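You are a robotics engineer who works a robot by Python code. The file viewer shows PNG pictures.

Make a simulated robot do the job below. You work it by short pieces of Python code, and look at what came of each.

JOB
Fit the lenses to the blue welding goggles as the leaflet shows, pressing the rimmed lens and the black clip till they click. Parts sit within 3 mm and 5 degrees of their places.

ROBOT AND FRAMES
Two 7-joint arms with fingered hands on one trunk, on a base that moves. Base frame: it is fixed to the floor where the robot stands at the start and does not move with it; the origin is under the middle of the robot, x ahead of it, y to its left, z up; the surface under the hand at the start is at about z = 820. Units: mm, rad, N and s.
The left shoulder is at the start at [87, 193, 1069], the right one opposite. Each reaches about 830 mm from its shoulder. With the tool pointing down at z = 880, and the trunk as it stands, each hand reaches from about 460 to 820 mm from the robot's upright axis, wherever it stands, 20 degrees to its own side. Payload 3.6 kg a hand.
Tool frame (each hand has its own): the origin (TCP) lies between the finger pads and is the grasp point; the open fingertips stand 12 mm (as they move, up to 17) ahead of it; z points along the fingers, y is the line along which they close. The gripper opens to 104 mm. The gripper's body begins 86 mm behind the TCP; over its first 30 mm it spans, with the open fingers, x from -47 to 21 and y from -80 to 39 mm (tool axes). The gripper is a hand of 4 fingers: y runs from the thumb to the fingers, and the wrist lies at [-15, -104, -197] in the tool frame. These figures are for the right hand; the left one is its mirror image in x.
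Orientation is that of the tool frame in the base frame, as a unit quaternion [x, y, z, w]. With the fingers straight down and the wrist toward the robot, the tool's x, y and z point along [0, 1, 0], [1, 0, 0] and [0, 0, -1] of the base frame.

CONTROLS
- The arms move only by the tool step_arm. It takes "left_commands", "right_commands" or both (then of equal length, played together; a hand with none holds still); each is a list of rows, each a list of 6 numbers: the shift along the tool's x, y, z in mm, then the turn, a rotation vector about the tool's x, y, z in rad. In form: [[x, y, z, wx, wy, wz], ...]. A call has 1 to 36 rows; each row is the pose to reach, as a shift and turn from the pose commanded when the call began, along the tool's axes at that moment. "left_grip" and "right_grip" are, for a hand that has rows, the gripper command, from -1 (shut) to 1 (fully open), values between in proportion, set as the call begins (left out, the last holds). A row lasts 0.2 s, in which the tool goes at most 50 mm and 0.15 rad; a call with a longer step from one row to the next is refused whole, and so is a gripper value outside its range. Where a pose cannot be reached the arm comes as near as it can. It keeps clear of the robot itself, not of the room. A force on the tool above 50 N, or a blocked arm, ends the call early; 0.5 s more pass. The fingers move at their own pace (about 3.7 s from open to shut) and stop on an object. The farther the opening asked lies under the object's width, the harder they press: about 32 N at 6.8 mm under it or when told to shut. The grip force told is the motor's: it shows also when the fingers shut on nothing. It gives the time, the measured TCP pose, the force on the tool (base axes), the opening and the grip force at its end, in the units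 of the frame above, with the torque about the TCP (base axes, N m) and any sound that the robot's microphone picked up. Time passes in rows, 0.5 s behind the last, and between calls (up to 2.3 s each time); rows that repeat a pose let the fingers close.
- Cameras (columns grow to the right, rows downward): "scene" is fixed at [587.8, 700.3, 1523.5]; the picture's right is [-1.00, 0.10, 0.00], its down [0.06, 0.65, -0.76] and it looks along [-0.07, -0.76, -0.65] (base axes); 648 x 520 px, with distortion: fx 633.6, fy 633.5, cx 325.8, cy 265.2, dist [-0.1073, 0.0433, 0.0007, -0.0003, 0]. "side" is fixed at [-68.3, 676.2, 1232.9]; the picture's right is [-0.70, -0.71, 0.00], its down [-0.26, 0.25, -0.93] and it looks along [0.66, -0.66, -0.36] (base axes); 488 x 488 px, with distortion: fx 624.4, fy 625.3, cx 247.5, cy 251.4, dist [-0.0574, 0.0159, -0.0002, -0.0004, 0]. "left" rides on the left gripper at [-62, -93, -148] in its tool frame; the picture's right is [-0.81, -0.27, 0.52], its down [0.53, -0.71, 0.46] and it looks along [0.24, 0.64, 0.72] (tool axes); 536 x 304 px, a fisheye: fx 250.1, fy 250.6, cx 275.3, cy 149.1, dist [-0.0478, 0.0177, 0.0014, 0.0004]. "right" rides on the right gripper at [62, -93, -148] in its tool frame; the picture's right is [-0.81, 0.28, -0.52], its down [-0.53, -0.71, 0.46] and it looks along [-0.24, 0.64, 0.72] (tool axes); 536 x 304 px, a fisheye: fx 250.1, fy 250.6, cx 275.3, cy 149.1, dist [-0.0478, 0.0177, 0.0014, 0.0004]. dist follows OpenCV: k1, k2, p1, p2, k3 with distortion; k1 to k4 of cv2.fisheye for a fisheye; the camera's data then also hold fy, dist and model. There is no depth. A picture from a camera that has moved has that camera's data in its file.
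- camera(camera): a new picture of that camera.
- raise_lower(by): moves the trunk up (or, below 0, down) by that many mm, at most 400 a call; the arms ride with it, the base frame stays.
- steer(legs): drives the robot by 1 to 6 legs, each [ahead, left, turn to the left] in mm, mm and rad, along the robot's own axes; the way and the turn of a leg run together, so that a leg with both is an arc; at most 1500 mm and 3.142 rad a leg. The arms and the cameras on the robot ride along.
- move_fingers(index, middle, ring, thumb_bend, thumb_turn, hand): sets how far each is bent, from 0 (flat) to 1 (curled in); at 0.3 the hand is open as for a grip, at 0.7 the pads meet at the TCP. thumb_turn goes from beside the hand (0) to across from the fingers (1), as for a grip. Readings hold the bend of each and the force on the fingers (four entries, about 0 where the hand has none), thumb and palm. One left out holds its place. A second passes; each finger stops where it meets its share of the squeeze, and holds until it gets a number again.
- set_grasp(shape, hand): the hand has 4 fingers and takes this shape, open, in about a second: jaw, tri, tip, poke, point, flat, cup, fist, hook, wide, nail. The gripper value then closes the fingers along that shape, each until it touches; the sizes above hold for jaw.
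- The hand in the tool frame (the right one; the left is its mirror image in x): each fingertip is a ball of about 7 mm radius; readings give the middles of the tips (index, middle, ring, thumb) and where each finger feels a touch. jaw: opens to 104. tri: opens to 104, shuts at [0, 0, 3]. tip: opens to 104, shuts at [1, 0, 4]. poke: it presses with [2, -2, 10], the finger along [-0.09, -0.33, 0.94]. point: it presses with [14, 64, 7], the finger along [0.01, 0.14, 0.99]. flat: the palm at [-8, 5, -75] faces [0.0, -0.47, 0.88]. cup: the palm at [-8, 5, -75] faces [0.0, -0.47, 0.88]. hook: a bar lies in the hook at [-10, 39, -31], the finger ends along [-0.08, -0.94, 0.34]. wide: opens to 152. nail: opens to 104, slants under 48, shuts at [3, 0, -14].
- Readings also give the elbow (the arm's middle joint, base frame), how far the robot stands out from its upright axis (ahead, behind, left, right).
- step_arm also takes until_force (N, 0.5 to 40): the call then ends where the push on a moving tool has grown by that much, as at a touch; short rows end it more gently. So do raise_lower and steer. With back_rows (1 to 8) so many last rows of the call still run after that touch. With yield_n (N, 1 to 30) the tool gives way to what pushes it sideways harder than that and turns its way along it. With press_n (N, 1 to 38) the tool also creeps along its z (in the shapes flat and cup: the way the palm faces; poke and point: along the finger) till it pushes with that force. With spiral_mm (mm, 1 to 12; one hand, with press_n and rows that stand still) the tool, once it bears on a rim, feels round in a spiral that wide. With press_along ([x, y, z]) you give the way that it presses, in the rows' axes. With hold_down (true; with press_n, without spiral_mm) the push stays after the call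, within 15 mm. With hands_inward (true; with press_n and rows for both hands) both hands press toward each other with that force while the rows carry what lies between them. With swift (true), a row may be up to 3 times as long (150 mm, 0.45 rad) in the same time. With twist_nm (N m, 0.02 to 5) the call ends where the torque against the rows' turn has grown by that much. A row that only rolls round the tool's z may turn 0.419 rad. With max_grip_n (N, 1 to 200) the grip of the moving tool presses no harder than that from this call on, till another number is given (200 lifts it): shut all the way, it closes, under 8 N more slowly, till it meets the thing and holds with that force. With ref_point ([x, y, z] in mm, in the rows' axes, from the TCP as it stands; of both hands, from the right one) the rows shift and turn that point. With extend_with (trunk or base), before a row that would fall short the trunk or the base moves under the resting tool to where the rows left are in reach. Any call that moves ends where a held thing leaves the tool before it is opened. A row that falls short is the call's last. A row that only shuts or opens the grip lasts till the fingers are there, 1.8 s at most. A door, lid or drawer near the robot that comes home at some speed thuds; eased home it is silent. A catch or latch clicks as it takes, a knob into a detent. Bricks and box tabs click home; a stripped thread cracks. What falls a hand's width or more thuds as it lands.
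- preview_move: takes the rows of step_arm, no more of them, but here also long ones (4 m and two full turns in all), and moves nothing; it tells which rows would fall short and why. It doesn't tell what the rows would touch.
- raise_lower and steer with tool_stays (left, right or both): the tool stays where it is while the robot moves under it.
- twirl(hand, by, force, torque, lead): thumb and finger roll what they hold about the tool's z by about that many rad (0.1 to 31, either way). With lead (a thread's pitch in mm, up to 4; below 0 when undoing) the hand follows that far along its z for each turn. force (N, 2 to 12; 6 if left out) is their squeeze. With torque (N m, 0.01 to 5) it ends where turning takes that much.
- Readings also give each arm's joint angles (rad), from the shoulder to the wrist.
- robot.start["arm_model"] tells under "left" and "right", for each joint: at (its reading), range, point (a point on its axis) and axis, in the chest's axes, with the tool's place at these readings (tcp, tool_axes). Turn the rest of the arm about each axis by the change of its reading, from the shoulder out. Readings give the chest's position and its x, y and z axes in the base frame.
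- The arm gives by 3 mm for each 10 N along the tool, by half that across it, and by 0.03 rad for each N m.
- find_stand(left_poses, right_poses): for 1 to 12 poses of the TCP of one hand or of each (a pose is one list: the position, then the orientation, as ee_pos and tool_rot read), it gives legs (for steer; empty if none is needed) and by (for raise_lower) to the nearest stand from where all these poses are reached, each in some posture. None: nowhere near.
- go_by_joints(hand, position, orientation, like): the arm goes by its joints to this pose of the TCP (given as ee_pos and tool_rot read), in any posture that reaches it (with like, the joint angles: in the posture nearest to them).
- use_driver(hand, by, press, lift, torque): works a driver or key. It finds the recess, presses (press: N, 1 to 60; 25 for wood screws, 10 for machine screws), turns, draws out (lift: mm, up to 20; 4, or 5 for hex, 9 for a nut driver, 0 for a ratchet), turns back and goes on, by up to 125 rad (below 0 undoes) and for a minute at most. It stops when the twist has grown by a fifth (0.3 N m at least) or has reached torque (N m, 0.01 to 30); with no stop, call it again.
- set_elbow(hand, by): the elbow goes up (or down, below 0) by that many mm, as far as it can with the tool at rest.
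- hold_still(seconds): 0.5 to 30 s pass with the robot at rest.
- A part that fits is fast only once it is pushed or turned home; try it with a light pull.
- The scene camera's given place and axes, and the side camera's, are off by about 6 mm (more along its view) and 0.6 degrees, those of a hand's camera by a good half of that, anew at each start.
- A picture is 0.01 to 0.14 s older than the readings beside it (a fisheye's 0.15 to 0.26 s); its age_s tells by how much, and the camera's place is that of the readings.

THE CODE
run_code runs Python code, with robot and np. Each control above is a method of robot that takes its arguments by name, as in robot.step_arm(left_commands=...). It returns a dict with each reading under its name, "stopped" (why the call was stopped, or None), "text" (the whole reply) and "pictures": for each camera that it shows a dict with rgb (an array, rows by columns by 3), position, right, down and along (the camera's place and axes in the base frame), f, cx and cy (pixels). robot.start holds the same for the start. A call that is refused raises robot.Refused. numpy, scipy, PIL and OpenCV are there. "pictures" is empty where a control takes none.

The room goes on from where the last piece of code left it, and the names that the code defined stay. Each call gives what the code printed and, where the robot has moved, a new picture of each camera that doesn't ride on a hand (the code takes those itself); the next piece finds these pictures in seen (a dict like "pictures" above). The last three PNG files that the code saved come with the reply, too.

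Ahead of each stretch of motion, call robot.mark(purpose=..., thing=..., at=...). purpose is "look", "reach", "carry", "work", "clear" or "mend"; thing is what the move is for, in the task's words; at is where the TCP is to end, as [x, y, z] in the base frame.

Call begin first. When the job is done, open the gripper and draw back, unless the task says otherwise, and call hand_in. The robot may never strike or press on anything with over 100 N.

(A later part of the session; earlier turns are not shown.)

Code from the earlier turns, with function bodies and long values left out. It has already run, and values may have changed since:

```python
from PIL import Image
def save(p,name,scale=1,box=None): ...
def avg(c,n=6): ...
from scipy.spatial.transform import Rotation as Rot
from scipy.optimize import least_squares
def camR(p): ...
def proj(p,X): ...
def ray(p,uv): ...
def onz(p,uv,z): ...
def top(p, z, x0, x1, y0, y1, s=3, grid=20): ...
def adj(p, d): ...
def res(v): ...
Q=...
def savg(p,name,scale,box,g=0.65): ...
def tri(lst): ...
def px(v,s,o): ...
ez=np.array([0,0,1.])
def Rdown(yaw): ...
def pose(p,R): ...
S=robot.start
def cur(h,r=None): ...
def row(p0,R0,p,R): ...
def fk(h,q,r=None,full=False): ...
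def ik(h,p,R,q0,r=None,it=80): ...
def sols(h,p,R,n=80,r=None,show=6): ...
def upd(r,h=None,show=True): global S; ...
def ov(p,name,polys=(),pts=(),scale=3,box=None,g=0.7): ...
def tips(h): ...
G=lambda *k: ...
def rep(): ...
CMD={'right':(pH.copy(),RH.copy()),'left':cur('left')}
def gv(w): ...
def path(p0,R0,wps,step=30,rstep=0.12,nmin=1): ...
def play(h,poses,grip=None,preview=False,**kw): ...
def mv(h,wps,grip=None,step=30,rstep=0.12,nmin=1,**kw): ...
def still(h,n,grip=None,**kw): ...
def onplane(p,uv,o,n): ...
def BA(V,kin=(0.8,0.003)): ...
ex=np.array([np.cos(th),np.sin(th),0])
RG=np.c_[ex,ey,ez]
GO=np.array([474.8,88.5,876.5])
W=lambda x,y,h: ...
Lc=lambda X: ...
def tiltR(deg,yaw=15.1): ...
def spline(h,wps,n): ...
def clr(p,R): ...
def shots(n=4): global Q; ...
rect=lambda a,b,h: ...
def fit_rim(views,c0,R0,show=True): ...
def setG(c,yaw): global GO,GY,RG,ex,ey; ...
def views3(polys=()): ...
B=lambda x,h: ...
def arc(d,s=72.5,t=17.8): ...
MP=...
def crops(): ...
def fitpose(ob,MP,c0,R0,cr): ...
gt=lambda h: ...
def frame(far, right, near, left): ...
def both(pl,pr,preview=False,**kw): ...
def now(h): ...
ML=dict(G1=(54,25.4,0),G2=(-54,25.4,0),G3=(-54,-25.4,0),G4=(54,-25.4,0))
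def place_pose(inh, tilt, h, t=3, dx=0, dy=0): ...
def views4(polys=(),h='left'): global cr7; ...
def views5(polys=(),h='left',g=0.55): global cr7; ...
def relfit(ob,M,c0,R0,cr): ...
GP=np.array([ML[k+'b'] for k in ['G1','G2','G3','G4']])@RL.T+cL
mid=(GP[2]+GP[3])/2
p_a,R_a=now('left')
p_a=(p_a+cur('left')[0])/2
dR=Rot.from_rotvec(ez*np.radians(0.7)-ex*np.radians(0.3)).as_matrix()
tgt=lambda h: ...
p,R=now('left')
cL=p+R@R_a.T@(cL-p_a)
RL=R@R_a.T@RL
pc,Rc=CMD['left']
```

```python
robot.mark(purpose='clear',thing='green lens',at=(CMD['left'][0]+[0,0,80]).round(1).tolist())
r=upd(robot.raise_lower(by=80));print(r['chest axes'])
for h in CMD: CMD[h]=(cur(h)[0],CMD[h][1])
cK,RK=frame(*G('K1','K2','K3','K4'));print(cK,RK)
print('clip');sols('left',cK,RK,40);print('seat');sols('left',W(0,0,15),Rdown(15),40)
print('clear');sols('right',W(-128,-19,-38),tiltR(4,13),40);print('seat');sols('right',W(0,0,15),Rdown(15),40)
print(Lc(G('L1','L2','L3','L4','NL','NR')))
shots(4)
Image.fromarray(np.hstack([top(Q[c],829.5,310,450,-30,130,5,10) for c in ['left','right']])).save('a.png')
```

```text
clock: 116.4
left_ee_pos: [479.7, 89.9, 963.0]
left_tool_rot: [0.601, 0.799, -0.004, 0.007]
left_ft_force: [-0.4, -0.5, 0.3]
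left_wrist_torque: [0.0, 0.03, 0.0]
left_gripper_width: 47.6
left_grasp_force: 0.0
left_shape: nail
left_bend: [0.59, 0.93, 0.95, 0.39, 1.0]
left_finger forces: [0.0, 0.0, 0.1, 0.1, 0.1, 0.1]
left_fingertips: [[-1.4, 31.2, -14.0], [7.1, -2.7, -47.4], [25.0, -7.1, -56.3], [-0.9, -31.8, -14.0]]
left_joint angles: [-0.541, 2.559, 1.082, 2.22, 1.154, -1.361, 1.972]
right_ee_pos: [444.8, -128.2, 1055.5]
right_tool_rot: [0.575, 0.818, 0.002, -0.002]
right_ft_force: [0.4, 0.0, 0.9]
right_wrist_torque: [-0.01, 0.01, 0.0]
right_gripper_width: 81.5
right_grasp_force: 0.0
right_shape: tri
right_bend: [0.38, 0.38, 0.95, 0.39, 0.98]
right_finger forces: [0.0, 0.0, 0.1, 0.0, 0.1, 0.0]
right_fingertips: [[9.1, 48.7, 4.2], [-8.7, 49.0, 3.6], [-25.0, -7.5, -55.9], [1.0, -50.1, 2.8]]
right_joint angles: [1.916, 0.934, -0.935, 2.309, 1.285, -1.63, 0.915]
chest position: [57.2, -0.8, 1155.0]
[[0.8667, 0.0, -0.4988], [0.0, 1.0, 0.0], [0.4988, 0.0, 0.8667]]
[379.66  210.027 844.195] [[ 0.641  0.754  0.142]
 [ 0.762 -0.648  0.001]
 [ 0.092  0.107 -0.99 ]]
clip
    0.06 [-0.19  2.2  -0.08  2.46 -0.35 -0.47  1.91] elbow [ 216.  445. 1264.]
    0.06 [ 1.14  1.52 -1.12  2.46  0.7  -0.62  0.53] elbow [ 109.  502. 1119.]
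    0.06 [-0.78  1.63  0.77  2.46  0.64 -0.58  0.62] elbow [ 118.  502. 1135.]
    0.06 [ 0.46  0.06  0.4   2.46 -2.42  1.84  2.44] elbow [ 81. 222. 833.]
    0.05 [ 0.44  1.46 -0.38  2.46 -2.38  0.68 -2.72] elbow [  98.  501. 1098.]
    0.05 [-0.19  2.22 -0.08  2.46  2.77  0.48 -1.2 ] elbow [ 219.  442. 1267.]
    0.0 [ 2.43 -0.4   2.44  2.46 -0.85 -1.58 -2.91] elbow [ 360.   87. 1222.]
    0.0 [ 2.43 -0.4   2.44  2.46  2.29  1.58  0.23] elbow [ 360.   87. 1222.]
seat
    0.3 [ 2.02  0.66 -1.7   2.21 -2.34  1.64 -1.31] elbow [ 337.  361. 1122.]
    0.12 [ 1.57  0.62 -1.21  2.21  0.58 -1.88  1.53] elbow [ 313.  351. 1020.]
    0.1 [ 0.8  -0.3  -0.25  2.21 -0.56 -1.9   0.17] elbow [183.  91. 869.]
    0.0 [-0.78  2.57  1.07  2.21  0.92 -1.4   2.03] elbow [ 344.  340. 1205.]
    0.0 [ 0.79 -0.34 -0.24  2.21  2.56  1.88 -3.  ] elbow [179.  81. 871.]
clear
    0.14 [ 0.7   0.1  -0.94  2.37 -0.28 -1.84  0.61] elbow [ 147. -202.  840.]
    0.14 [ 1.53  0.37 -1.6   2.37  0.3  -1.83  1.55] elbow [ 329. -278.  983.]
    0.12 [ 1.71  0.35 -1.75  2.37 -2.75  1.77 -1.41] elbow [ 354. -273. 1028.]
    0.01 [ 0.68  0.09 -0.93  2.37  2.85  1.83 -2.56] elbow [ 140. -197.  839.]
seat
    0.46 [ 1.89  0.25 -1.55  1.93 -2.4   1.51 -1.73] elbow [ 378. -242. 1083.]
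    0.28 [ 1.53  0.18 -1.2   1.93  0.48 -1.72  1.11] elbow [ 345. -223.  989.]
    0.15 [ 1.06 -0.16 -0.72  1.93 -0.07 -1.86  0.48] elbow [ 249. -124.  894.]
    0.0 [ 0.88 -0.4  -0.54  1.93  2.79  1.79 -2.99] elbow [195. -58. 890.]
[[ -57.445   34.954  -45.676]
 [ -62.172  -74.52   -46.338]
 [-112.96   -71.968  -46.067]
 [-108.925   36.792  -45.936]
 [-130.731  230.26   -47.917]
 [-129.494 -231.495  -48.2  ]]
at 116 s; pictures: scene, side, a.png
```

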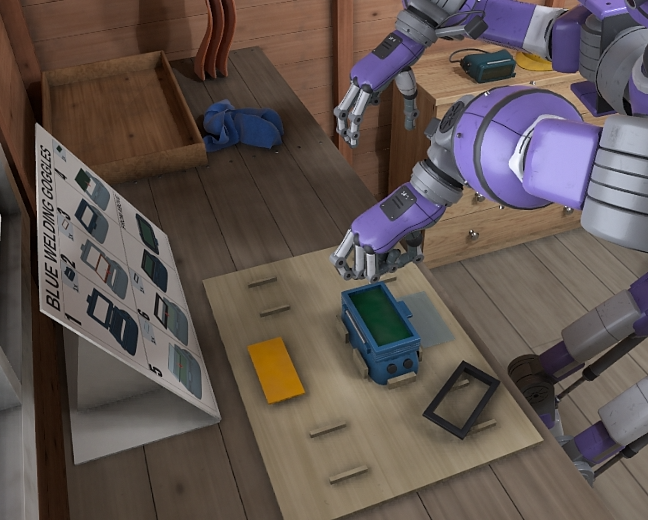

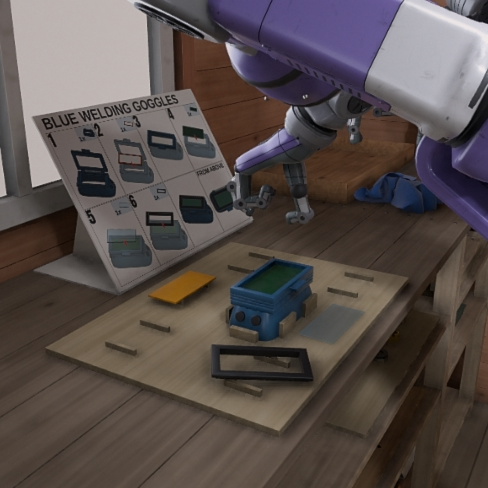

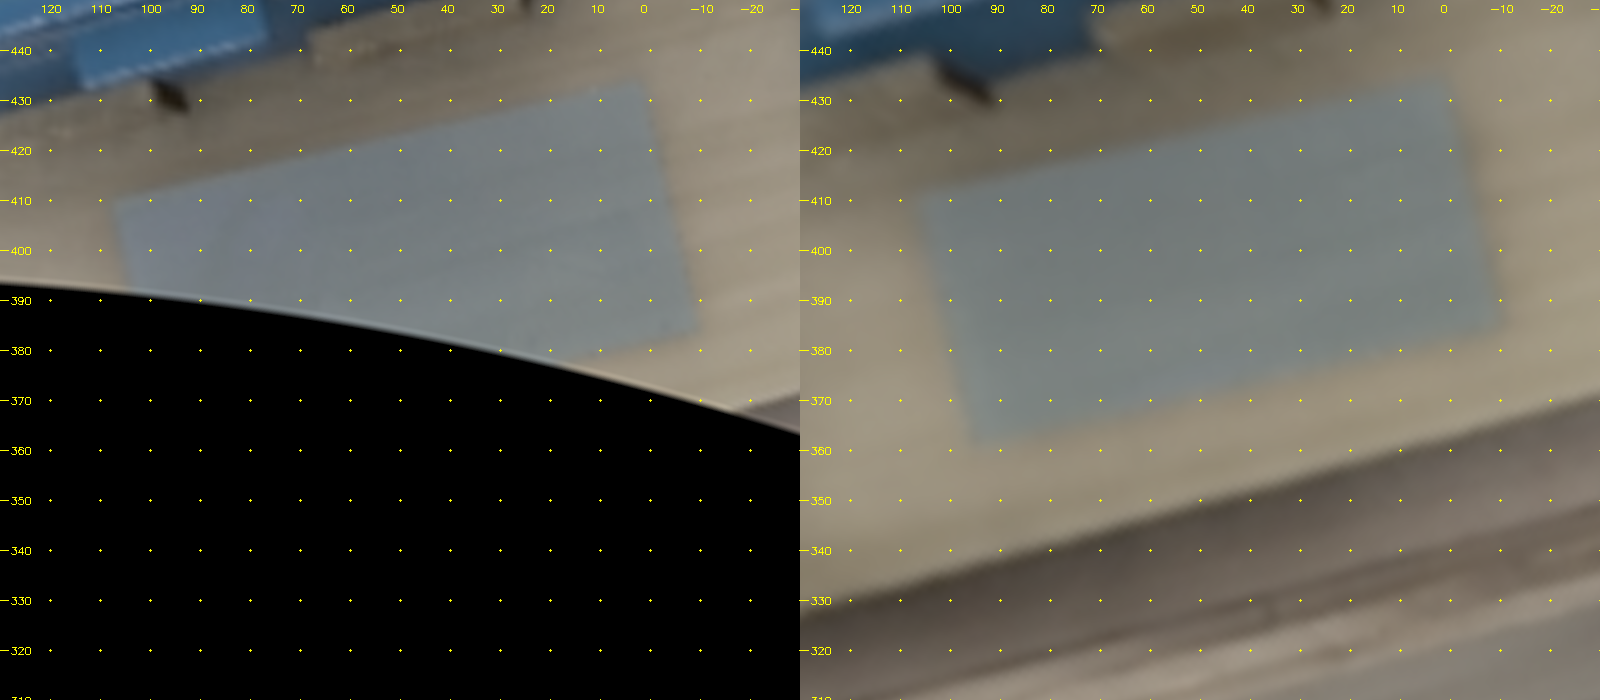

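```python
cC=np.array([397.3,48.3,829.7]); cx_=Rdown(12.9)[:,1]
Rdr=tiltR(2,12.9); bpos=cC+cx_*(25.4+4.5); bpos[2]=828.6+7
pdr=bpos-Rdr@[0,46,4]
robot.mark(purpose='reach',thing='clear lens',at=pdr.round(1).tolist())
pl=spline('left',[([465,170,1000],Rdown(0)),([440,260,1030],Rdown(-20))],10); pl+=[pl[-1]]*6
pr=spline('right',[([410,-70,985],Rdown(16)),(pdr+[-4,-6,70],Rdr),(pdr+[0,0,14],Rdr)],16)
t=both(pl+[pl[-1]]*2,pr+[(pdr,Rdr),(pdr-ex*25,Rdr)],True)
if 'short' not in t:
    r=upd(robot.set_grasp(shape='nail',hand='right'),'right',False)
    r=both(pl,pr,right_grip=gv(78),left_grip=gv(72))
    shots(4);p,R=now('right');T_=np.array(S['right_fingertips'])@R.T+p;print((T_[0]-bpos)@RG,(tips('right')[0]-bpos)@RG)
    ov(Q['right'],'a.png',[G('L1','L2','L3','L4')],T_,5,(140,70,360,300));ov(Q['side'],'b.png',[],T_,7,(260,250,400,370));
```

```text
every row is in reach
left fingertips at the last pose, as now bent (base frame): [[469.0, 248.0, 1046.0], [439.0, 268.0, 1080.0], [441.0, 286.0, 1088.0], [409.0, 270.0, 1046.0]]
right fingertips at the last pose, as now bent (base frame): [[403.0, 57.0, 836.0], [407.0, 40.0, 836.0], [354.0, 11.0, 893.0], [308.0, 28.0, 834.0]]
clock: 121.1
left_ee_pos: [437.5, 258.0, 1032.3]
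left_tool_rot: [0.818, 0.575, 0.0, 0.003]
left_ft_force: [-0.8, -0.8, -0.1]
left_wrist_torque: [-0.02, 0.0, 0.04]
left_gripper_width: 71.8
left_grasp_force: 0.1
left_shape: nail
left_bend: [0.42, 0.93, 0.95, 0.42, 1.0]
left_finger forces: [0.0, 0.0, 0.1, 0.0, 0.1, 0.0]
left_fingertips: [[-0.1, 43.2, 3.7], [7.1, -2.7, -47.4], [25.0, -7.1, -56.3], [0.3, -44.7, 3.2]]
left_joint angles: [-0.278, 1.696, 1.08, 2.278, 1.51, -1.147, 0.527]
right_ee_pos: [382.6, 44.4, 852.5]
right_tool_rot: [0.623, 0.782, 0.014, 0.011]
right_ft_force: [0.4, 0.4, -0.3]
right_wrist_torque: [-0.01, 0.0, 0.01]
right_gripper_width: 75.2
right_grasp_force: 0.0
right_shape: nail
right_bend: [0.4, 0.93, 0.95, 0.4, 0.99]
right_finger forces: [0.0, 0.0, 0.0, 0.0, 0.0, 0.0]
right_fingertips: [[-0.5, 46.2, 3.2], [-8.8, -3.6, -46.7], [-25.0, -7.5, -55.9], [0.5, -46.7, 2.5]]
right_joint angles: [1.791, 0.349, -1.696, 2.3, 0.532, -1.695, 1.689]
left joints allow a turn about the tool's z of: [3.491, -2.443]
right joints allow a turn about the tool's z of: [1.222, -1.396]
chest position: [57.1, -0.8, 1155.0]
None
[-0.076 -0.694 15.349] [ 1.145 -1.053 15.347]
at 121 s; pictures: scene, side, a.png, b.png
```

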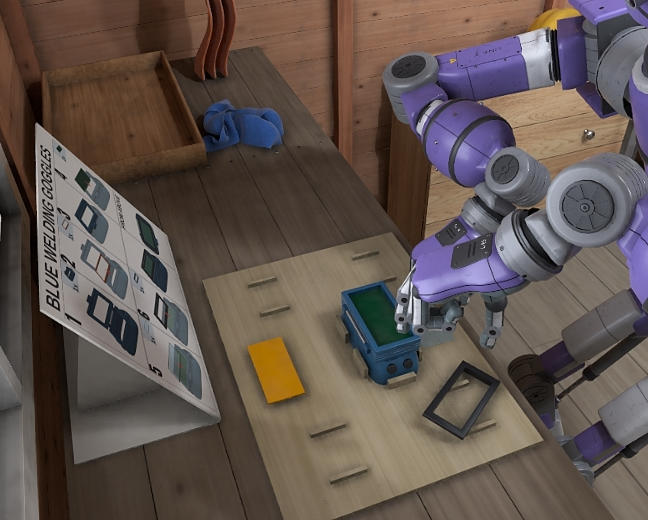

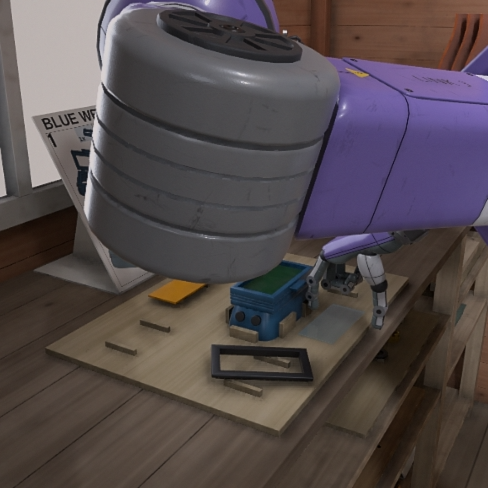

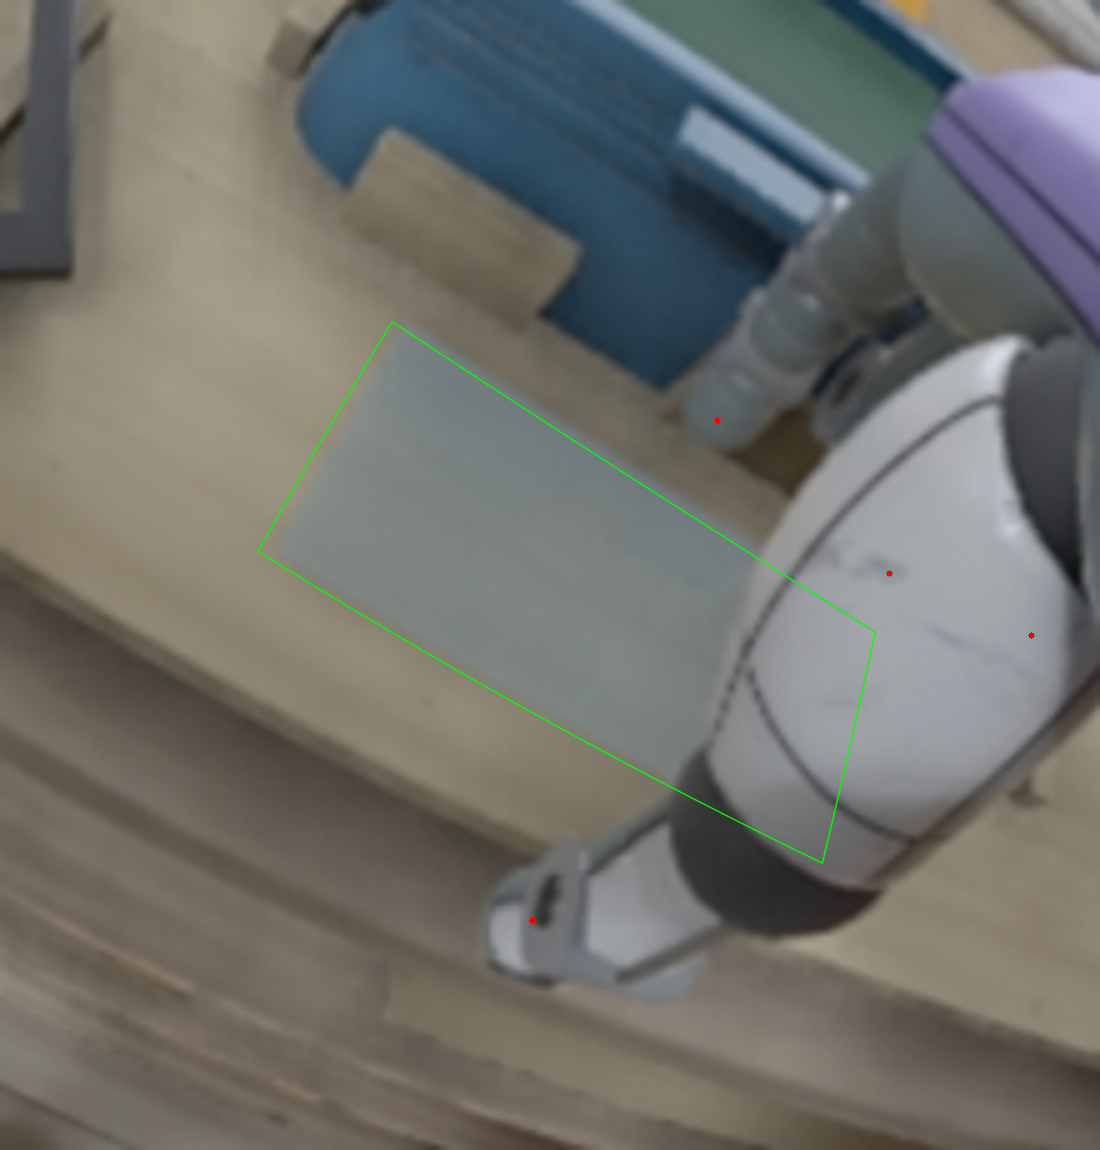

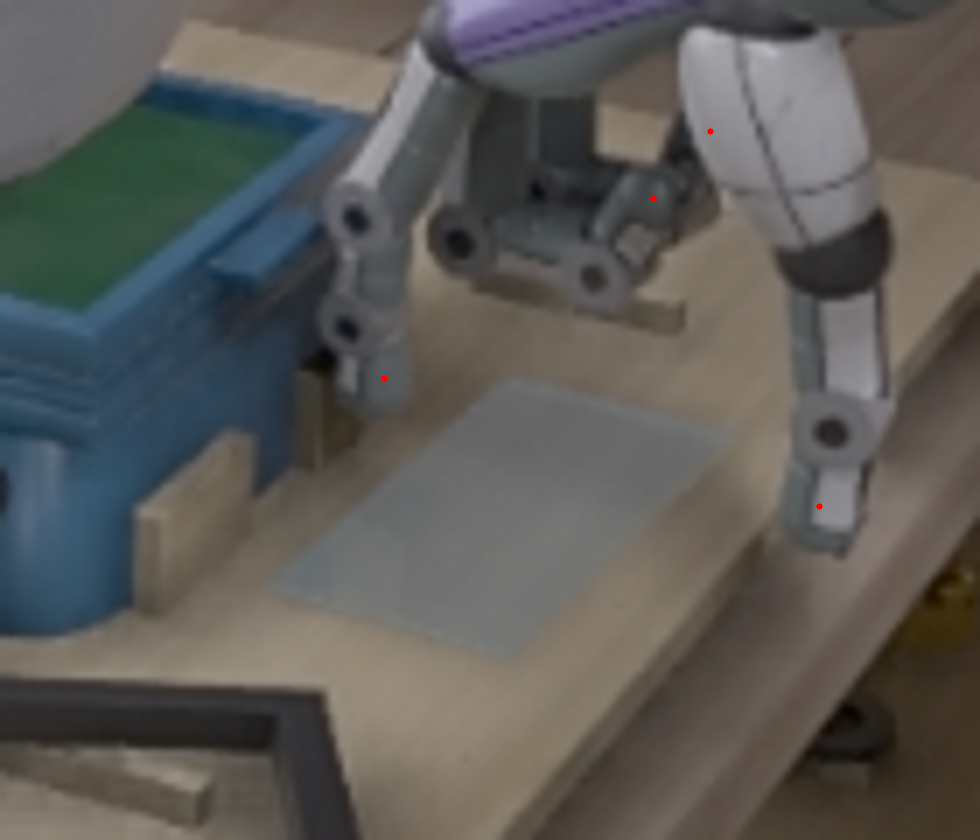

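```python
pc,Rc=CMD['right']
r=mv('right',[(pc-cx_*1.5-[0,0,8],Rc),(pc-cx_*1.5-[0,0,19],Rc)],step=2.5,until_force=2)
pc,Rc=CMD['right']
robot.mark(purpose='work',thing='clear lens',at=(pc-cx_*24).round(1).tolist())
r=mv('right',[(pc-cx_*24,Rc)],step=2.5,press_n=2)
shots(4);p,R=now('right');T_=np.array(S['right_fingertips'])@R.T+p;print(Lc(T_[0]))
edge=[W(-130,80,-48),W(-130,-100,-48)]
ov(Q['right'],'a.png',[edge],T_,5,(140,70,360,300));ov(Q['side'],'b.png',[edge],T_,7,(260,250,400,370));
```

```text
clock: 123.4
right_ee_pos: [380.4, 45.0, 839.6]
right_tool_rot: [0.622, 0.783, 0.014, 0.012]
right_ft_force: [0.3, 0.5, 1.4]
right_wrist_torque: [0.01, -0.07, -0.02]
right_gripper_width: 78.8
right_grasp_force: 0.0
right_shape: nail
right_bend: [0.39, 0.93, 0.95, 0.4, 0.99]
right_finger forces: [1.4, 0.1, 0.0, 0.0, 0.1, 0.1]
right_fingertips: [[-0.5, 46.2, 3.2], [-8.8, -3.6, -46.7], [-25.0, -7.5, -55.9], [0.5, -46.7, 2.5]]
right_touch: [[-0.7, 43.3, 9.2], -, -, -]
right_joint angles: [1.759, 0.347, -1.724, 2.286, 0.483, -1.681, 1.693]
right joints allow a turn about the tool's z of: [1.222, -1.222]
chest position: [57.0, -0.8, 1155.0]
stopped in row 9 (right hand): the force on the tool changed by as much as was asked; the commanded pose now lies on the row's line, as far along as the tool got
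stopped: stopped in row 9 (right hand): the force on the tool changed by as much as was asked; the commanded pose now lies on the row's line, as far along as the tool got
clock: 125.9
right_ee_pos: [356.6, 40.8, 838.7]
right_tool_rot: [0.623, 0.782, 0.016, 0.012]
right_ft_force: [0.9, 1.6, 3.0]
right_wrist_torque: [0.03, -0.14, -0.02]
right_gripper_width: 79.5
right_grasp_force: 0.1
right_shape: nail
right_bend: [0.39, 0.93, 0.95, 0.4, 0.99]
right_finger forces: [3.1, 0.1, 0.0, 0.0, 0.0, 0.0]
right_fingertips: [[-0.5, 46.2, 3.2], [-8.8, -3.6, -46.7], [-25.0, -7.5, -55.9], [0.5, -46.7, 2.5]]
right_touch: [[3.0, 47.1, 11.2], -, -, -]
right_joint angles: [1.733, 0.34, -1.744, 2.356, 0.449, -1.752, 1.735]
right joints allow a turn about the tool's z of: [1.047, -1.396]
chest position: [57.0, -0.8, 1155.0]
stopped: None
[-80.506 -18.587 -40.07 ]
at 126 s; pictures: scene, side, a.png, b.png
```

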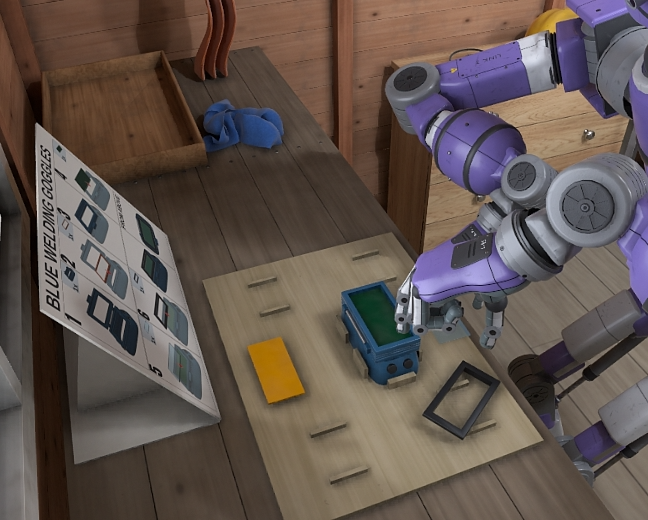

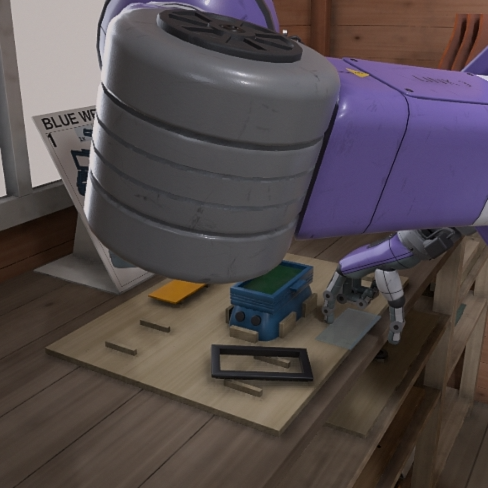

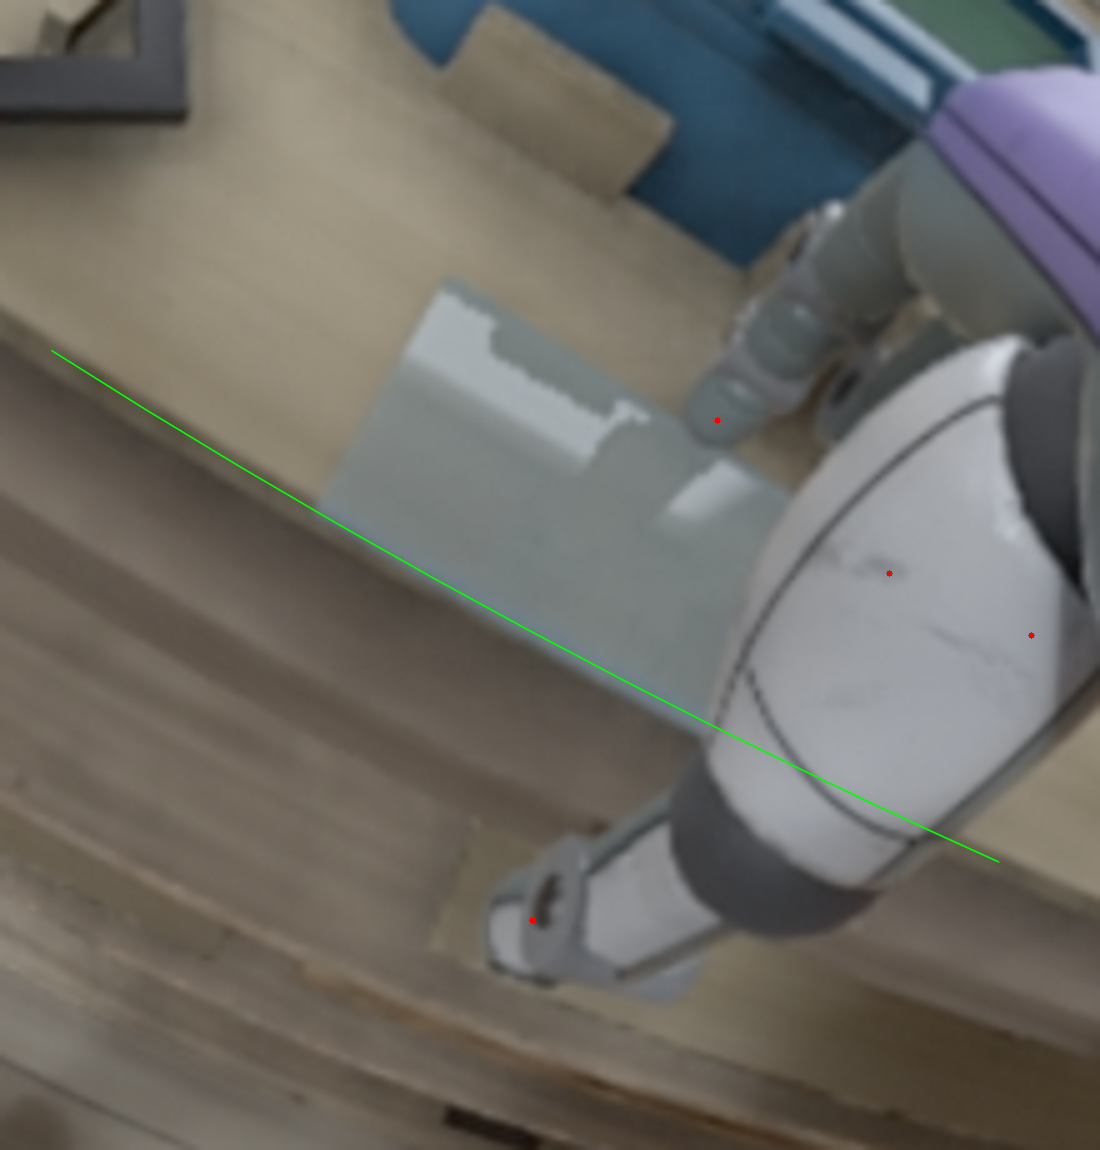

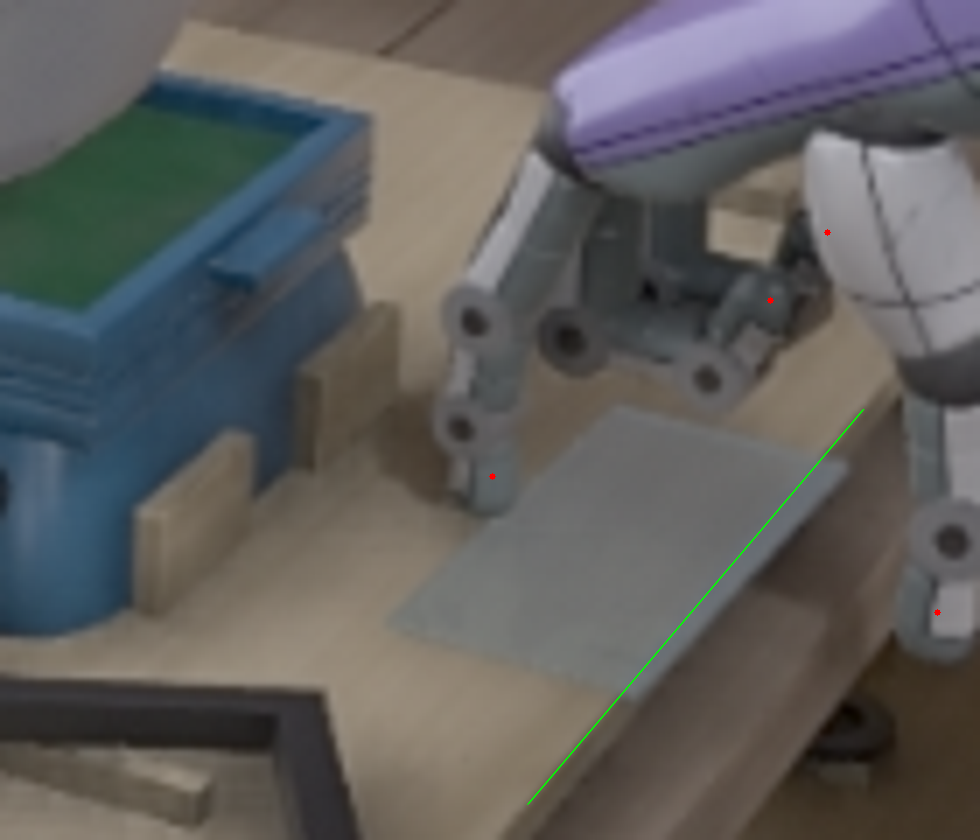

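```python
Ls=onz(Q['side'],[px(u,7,(260,250)) for u in [(383,627),(620,402),(852,464),(632,702)]],829.3);Lr=onz(Q['right'],[px(u,5,(140,70)) for u in [(450,273),(313,510)]],829.3)
print(Lc(Ls),Lc(Lr))
d=(Ls[0]-Ls[1])+(Ls[3]-Ls[2]);yawC=np.degrees(np.arctan2(d[1],d[0]))-90
cC=(Ls.mean(0)+Lr.mean(0)-54*d/np.linalg.norm(d))/2;print(yawC,cC,Lc(cC))
Rcl=tiltR(1.5,yawC)
robot.mark(purpose='reach',thing='clear lens',at=[round(cC[0],1),round(cC[1],1),823])
pc,Rc=CMD['right']
r=play('right',[(pc+[0.5,0,5],Rc),(pc+[3,1,8],Rc)])
pt=np.array([cC[0],cC[1],843.])
r=play('right',path(*CMD['right'],[(pt,Rcl)],nmin=4)+[(pt-[0,0,k],Rcl) for k in (3,7,11,14)],gv(49),max_grip_n=9)
shots(4);p,R=now('right');T_=np.array(S['right_fingertips'])@R.T+p
def lensoutl(p,R): 
    c=p+R[:,2]*((829.3-p[2])/R[2,2]); x=R[:,0]*[1,1,0];y=R[:,1]*[1,1,0]; return [c+a*x+b*y for a,b in [(54,25.4),(-54,25.4),(-54,-25.4),(54,-25.4)]]
ov(Q['right'],'a.png',[lensoutl(p,R)],T_,7,(170,110,320,280));ov(Q['side'],'b.png',[lensoutl(p,R)],T_,7,(260,250,400,370));
```

```text
[[ -82.124   36.212  -47.2  ]
 [ -85.178  -76.099  -47.2  ]
 [-136.785  -72.98   -47.2  ]
 [-133.305   39.024  -47.2  ]] [[ -77.363   32.843  -47.2  ]
 [-130.54    34.892  -47.2  ]]
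13.431623188956706 [376.097  41.893 829.3  ] [-107.436  -19.285  -47.2  ]
clock: 126.9
right_ee_pos: [358.6, 39.9, 844.9]
right_tool_rot: [0.622, 0.783, 0.013, 0.009]
right_ft_force: [-0.8, 0.8, -0.2]
right_wrist_torque: [-0.04, 0.03, -0.04]
right_gripper_width: 78.6
right_grasp_force: 0.0
right_shape: nail
right_bend: [0.4, 0.93, 0.95, 0.4, 0.99]
right_finger forces: [0.0, 0.1, 0.1, 0.1, 0.0, 0.1]
right_fingertips: [[-0.6, 44.8, 4.6], [-8.8, -3.6, -46.7], [-25.0, -7.5, -55.9], [0.5, -46.7, 2.5]]
right_joint angles: [1.744, 0.339, -1.717, 2.36, 0.482, -1.761, 1.723]
right joints allow a turn about the tool's z of: [1.047, -1.396]
chest position: [57.1, -0.8, 1155.0]
stopped: None
clock: 128.8
right_ee_pos: [375.9, 39.6, 828.1]
right_tool_rot: [0.619, 0.785, 0.01, 0.007]
right_ft_force: [-0.6, -0.6, -1.0]
right_wrist_torque: [0.01, 0.01, 0.0]
right_gripper_width: 49.4
right_grasp_force: 0.1
right_shape: nail
right_bend: [0.59, 0.93, 0.95, 0.38, 1.0]
right_finger forces: [0.0, 0.0, 0.0, 0.0, 0.0, 0.0]
right_fingertips: [[0.8, 31.2, -12.5], [-8.8, -3.6, -46.7], [-25.0, -7.5, -55.9], [1.9, -33.4, -14.4]]
right_joint angles: [1.723, 0.368, -1.728, 2.288, 0.454, -1.667, 1.674]
right joints allow a turn about the tool's z of: [1.222, -1.222]
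chest position: [57.1, -0.8, 1155.0]
stopped: None
at 129 s; pictures: scene, side, a.png, b.png
```

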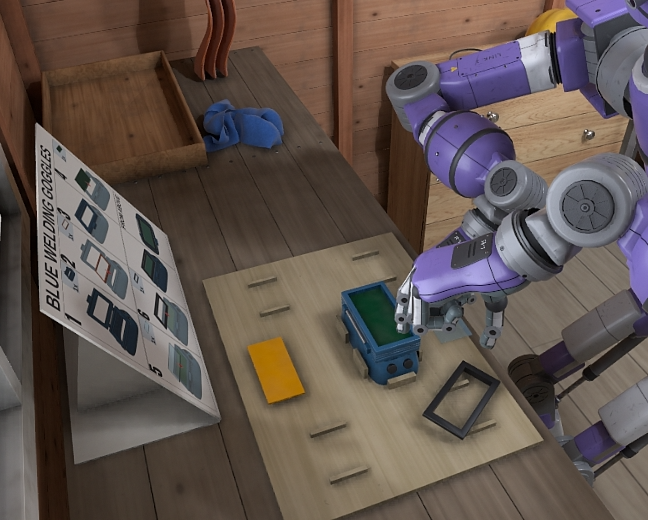

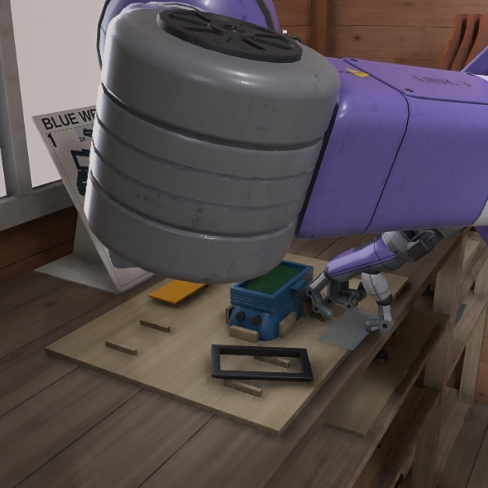

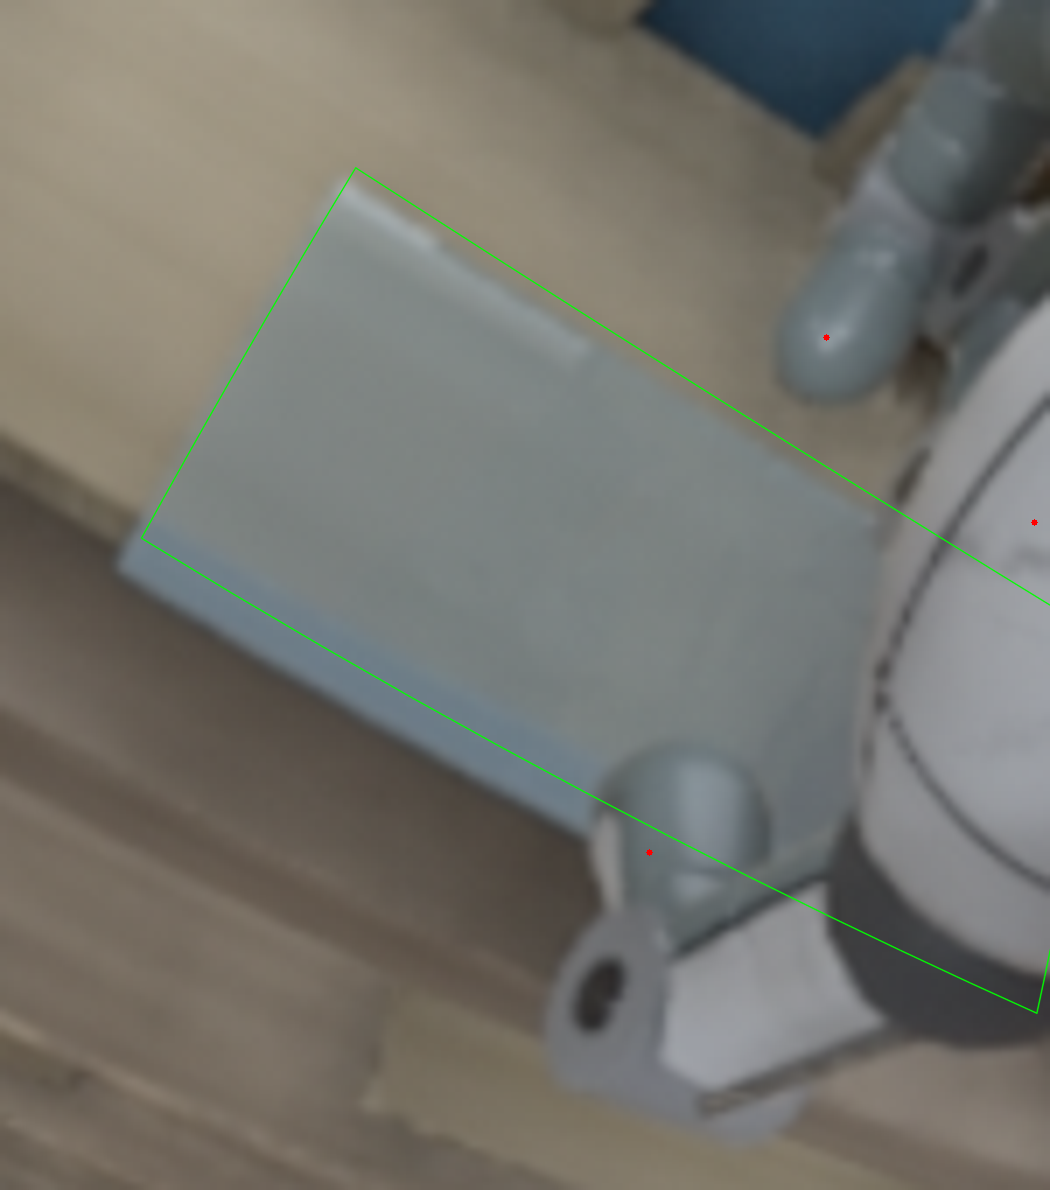

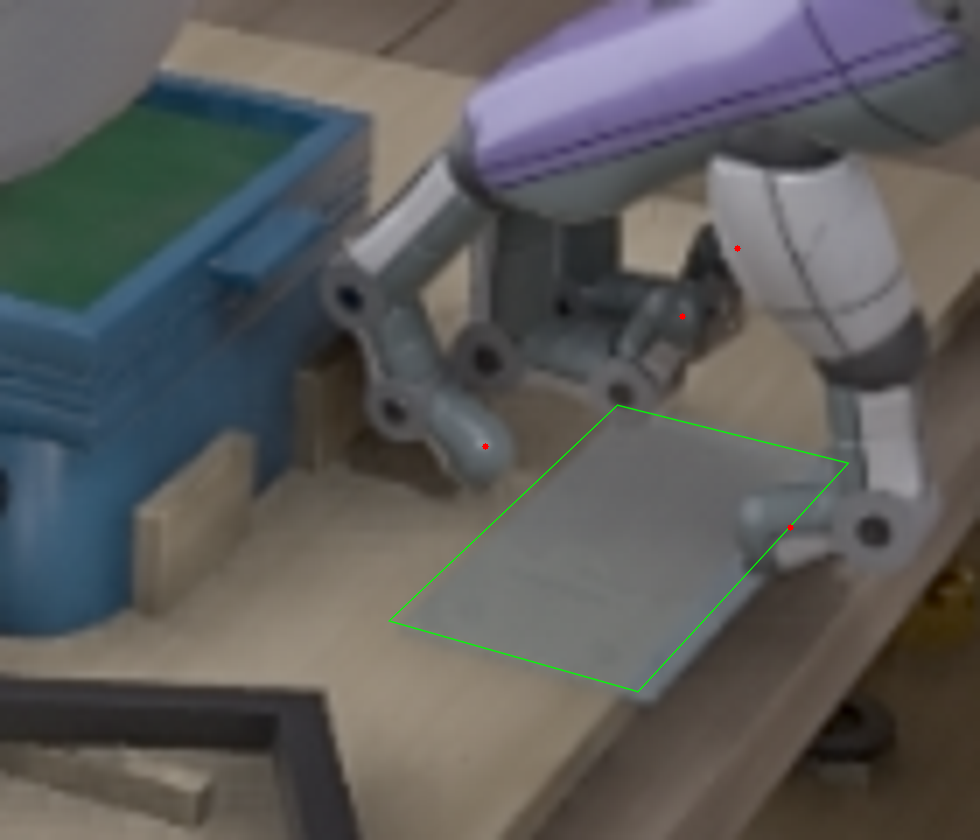

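```python
shots(4);p,R=now('right');print(p,cur('right')[0],CMD['right'][0])
def toolpts(us,z,h='right'): return ((onplane(Q[h],us,p+R[:,2]*z,R[:,2])-p)@R).round(1)
print('ref near',toolpts([px(u,5,(150,100)) for u in [(213,413),(525,598)]],-3.3),'far',toolpts([px(u,5,(150,100)) for u in [(372,130),(760,378)]],-6.4))
for zz in (829.3,831.3):
    print(zz,((onz(Q['right'],[px(u,7,(170,110)) for u in [(113,568),(580,838),(343,172),(870,515)]],zz)-p)@R).round(1).tolist())
T_=np.array([[0,31.5,-13.5],[0,-31.8,-14]])@R.T+p
ov(Q['right'],'a.png',[],T_,7,(170,110,320,280));ov(Q['side'],'b.png',[],T_,12,(300,280,400,360));
```

```text
[374.817  40.95  828.461] [375.9  39.6 828.1] [376.097  41.893 829.   ]
ref near [[ 54.  -22.8  -3.3]
 [  5.4 -23.4  -3.3]] far [[ 55.   28.5  -6.4]
 [-18.4  29.1  -6.4]]
829.3 [[54.9, -29.5, -1.3], [3.7, -30.1, -1.5], [54.9, 23.9, 0.0], [-16.6, 22.7, -0.4]]
831.3 [[55.0, -30.4, -3.3], [4.5, -30.9, -3.6], [54.9, 22.4, -2.0], [-15.6, 21.2, -2.4]]
at 129 s; pictures: a.png, b.png
```

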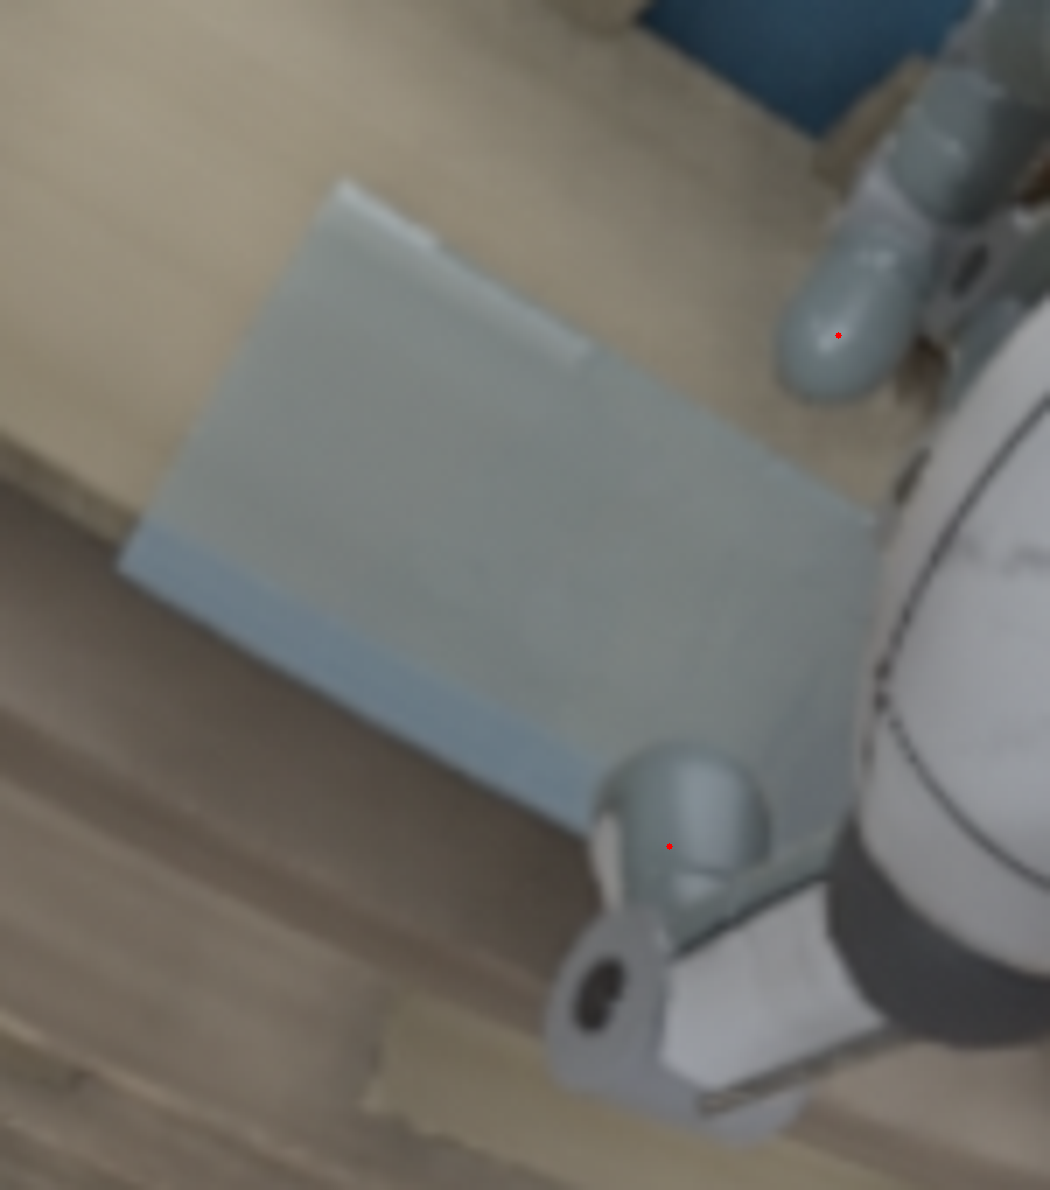

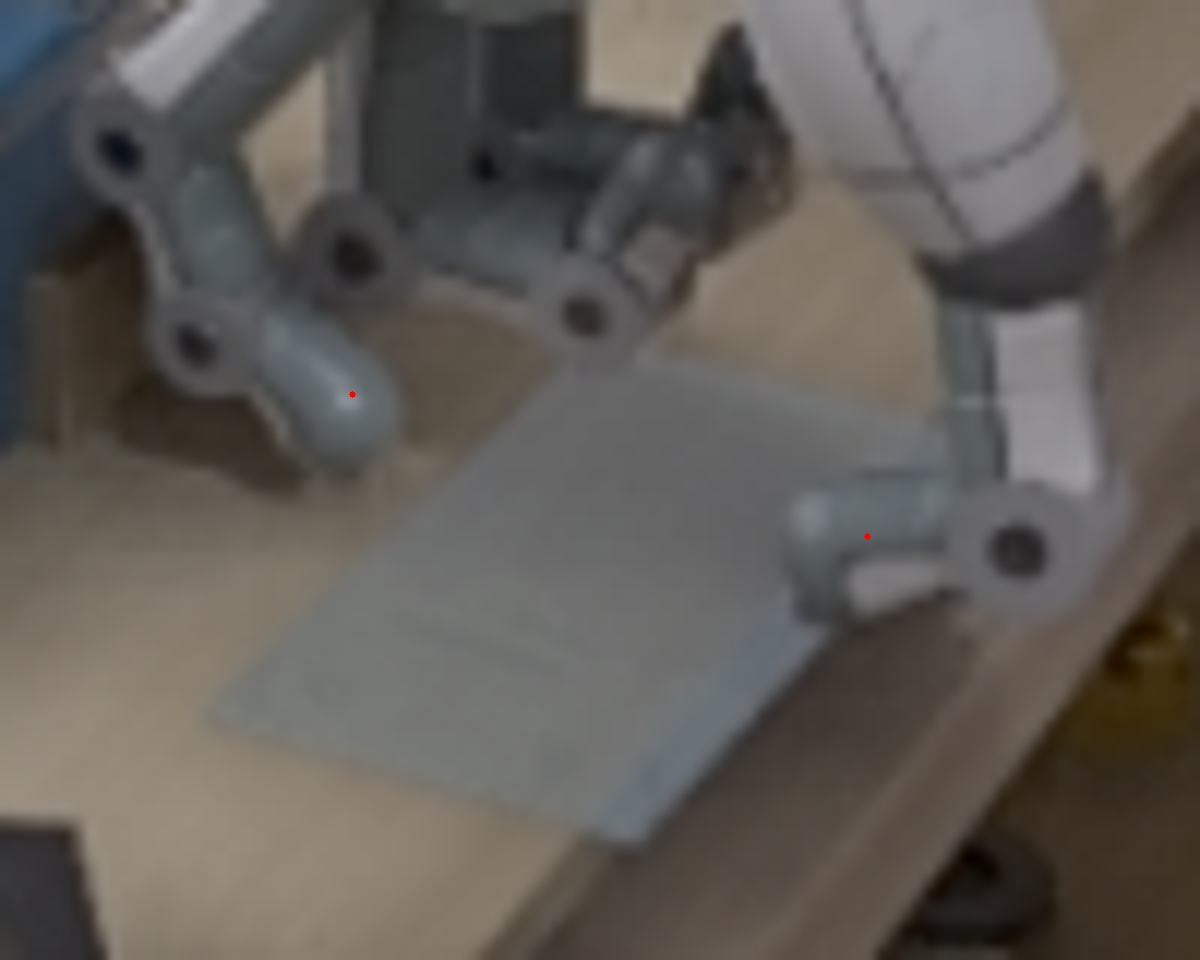

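```python
pc,Rc=CMD['right']; cx_=Rdown(yawC)[:,1]
pt=pc-cx_*4.3
r=play('right',[(pc-cx_*2+[0,0,1.5],Rc),(pt+[0,0,2],Rc),(pt+[0,0,1.5],Rc)]+[(pt-[0,0,k],Rc) for k in np.arange(0,8,1.0)],gv(52),until_force=2.5)
shots(4);p,R=now('right');print(p)
T_=np.array(S['right_fingertips'])@R.T+p
ov(Q['right'],'a.png',[lensoutl(p,R)],T_,7,(170,110,320,280));ov(Q['side'],'b.png',[],T_,12,(300,280,400,360));
```

```text
clock: 131.2
right_ee_pos: [373.0, 39.9, 825.0]
right_tool_rot: [0.62, 0.784, 0.011, 0.008]
right_ft_force: [0.5, 1.0, 0.5]
right_wrist_torque: [0.01, -0.02, -0.01]
right_gripper_width: 52.3
right_grasp_force: 0.1
right_shape: nail
right_bend: [0.56, 0.93, 0.95, 0.38, 1.0]
right_finger forces: [0.6, 0.1, 0.0, 0.0, 0.1, 0.0]
right_fingertips: [[-0.2, 33.3, -10.8], [-8.8, -3.6, -46.7], [-25.0, -7.5, -55.9], [1.1, -34.5, -12.5]]
right_touch: [[4.1, 31.1, -2.8], -, -, -]
right_joint angles: [1.73, 0.363, -1.747, 2.297, 0.449, -1.672, 1.693]
right joints allow a turn about the tool's z of: [1.222, -1.222]
chest position: [56.8, 0.8, 1153.6]
stopped in row 9 (right hand): the force on the tool changed by as much as was asked; the commanded pose now lies on the row's line, as far along as the tool got
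stopped: stopped in row 9 (right hand): the force on the tool changed by as much as was asked; the commanded pose now lies on the row's line, as far along as the tool got
[371.722  40.066 825.837]
at 131 s; pictures: scene, side, a.png, b.png
```

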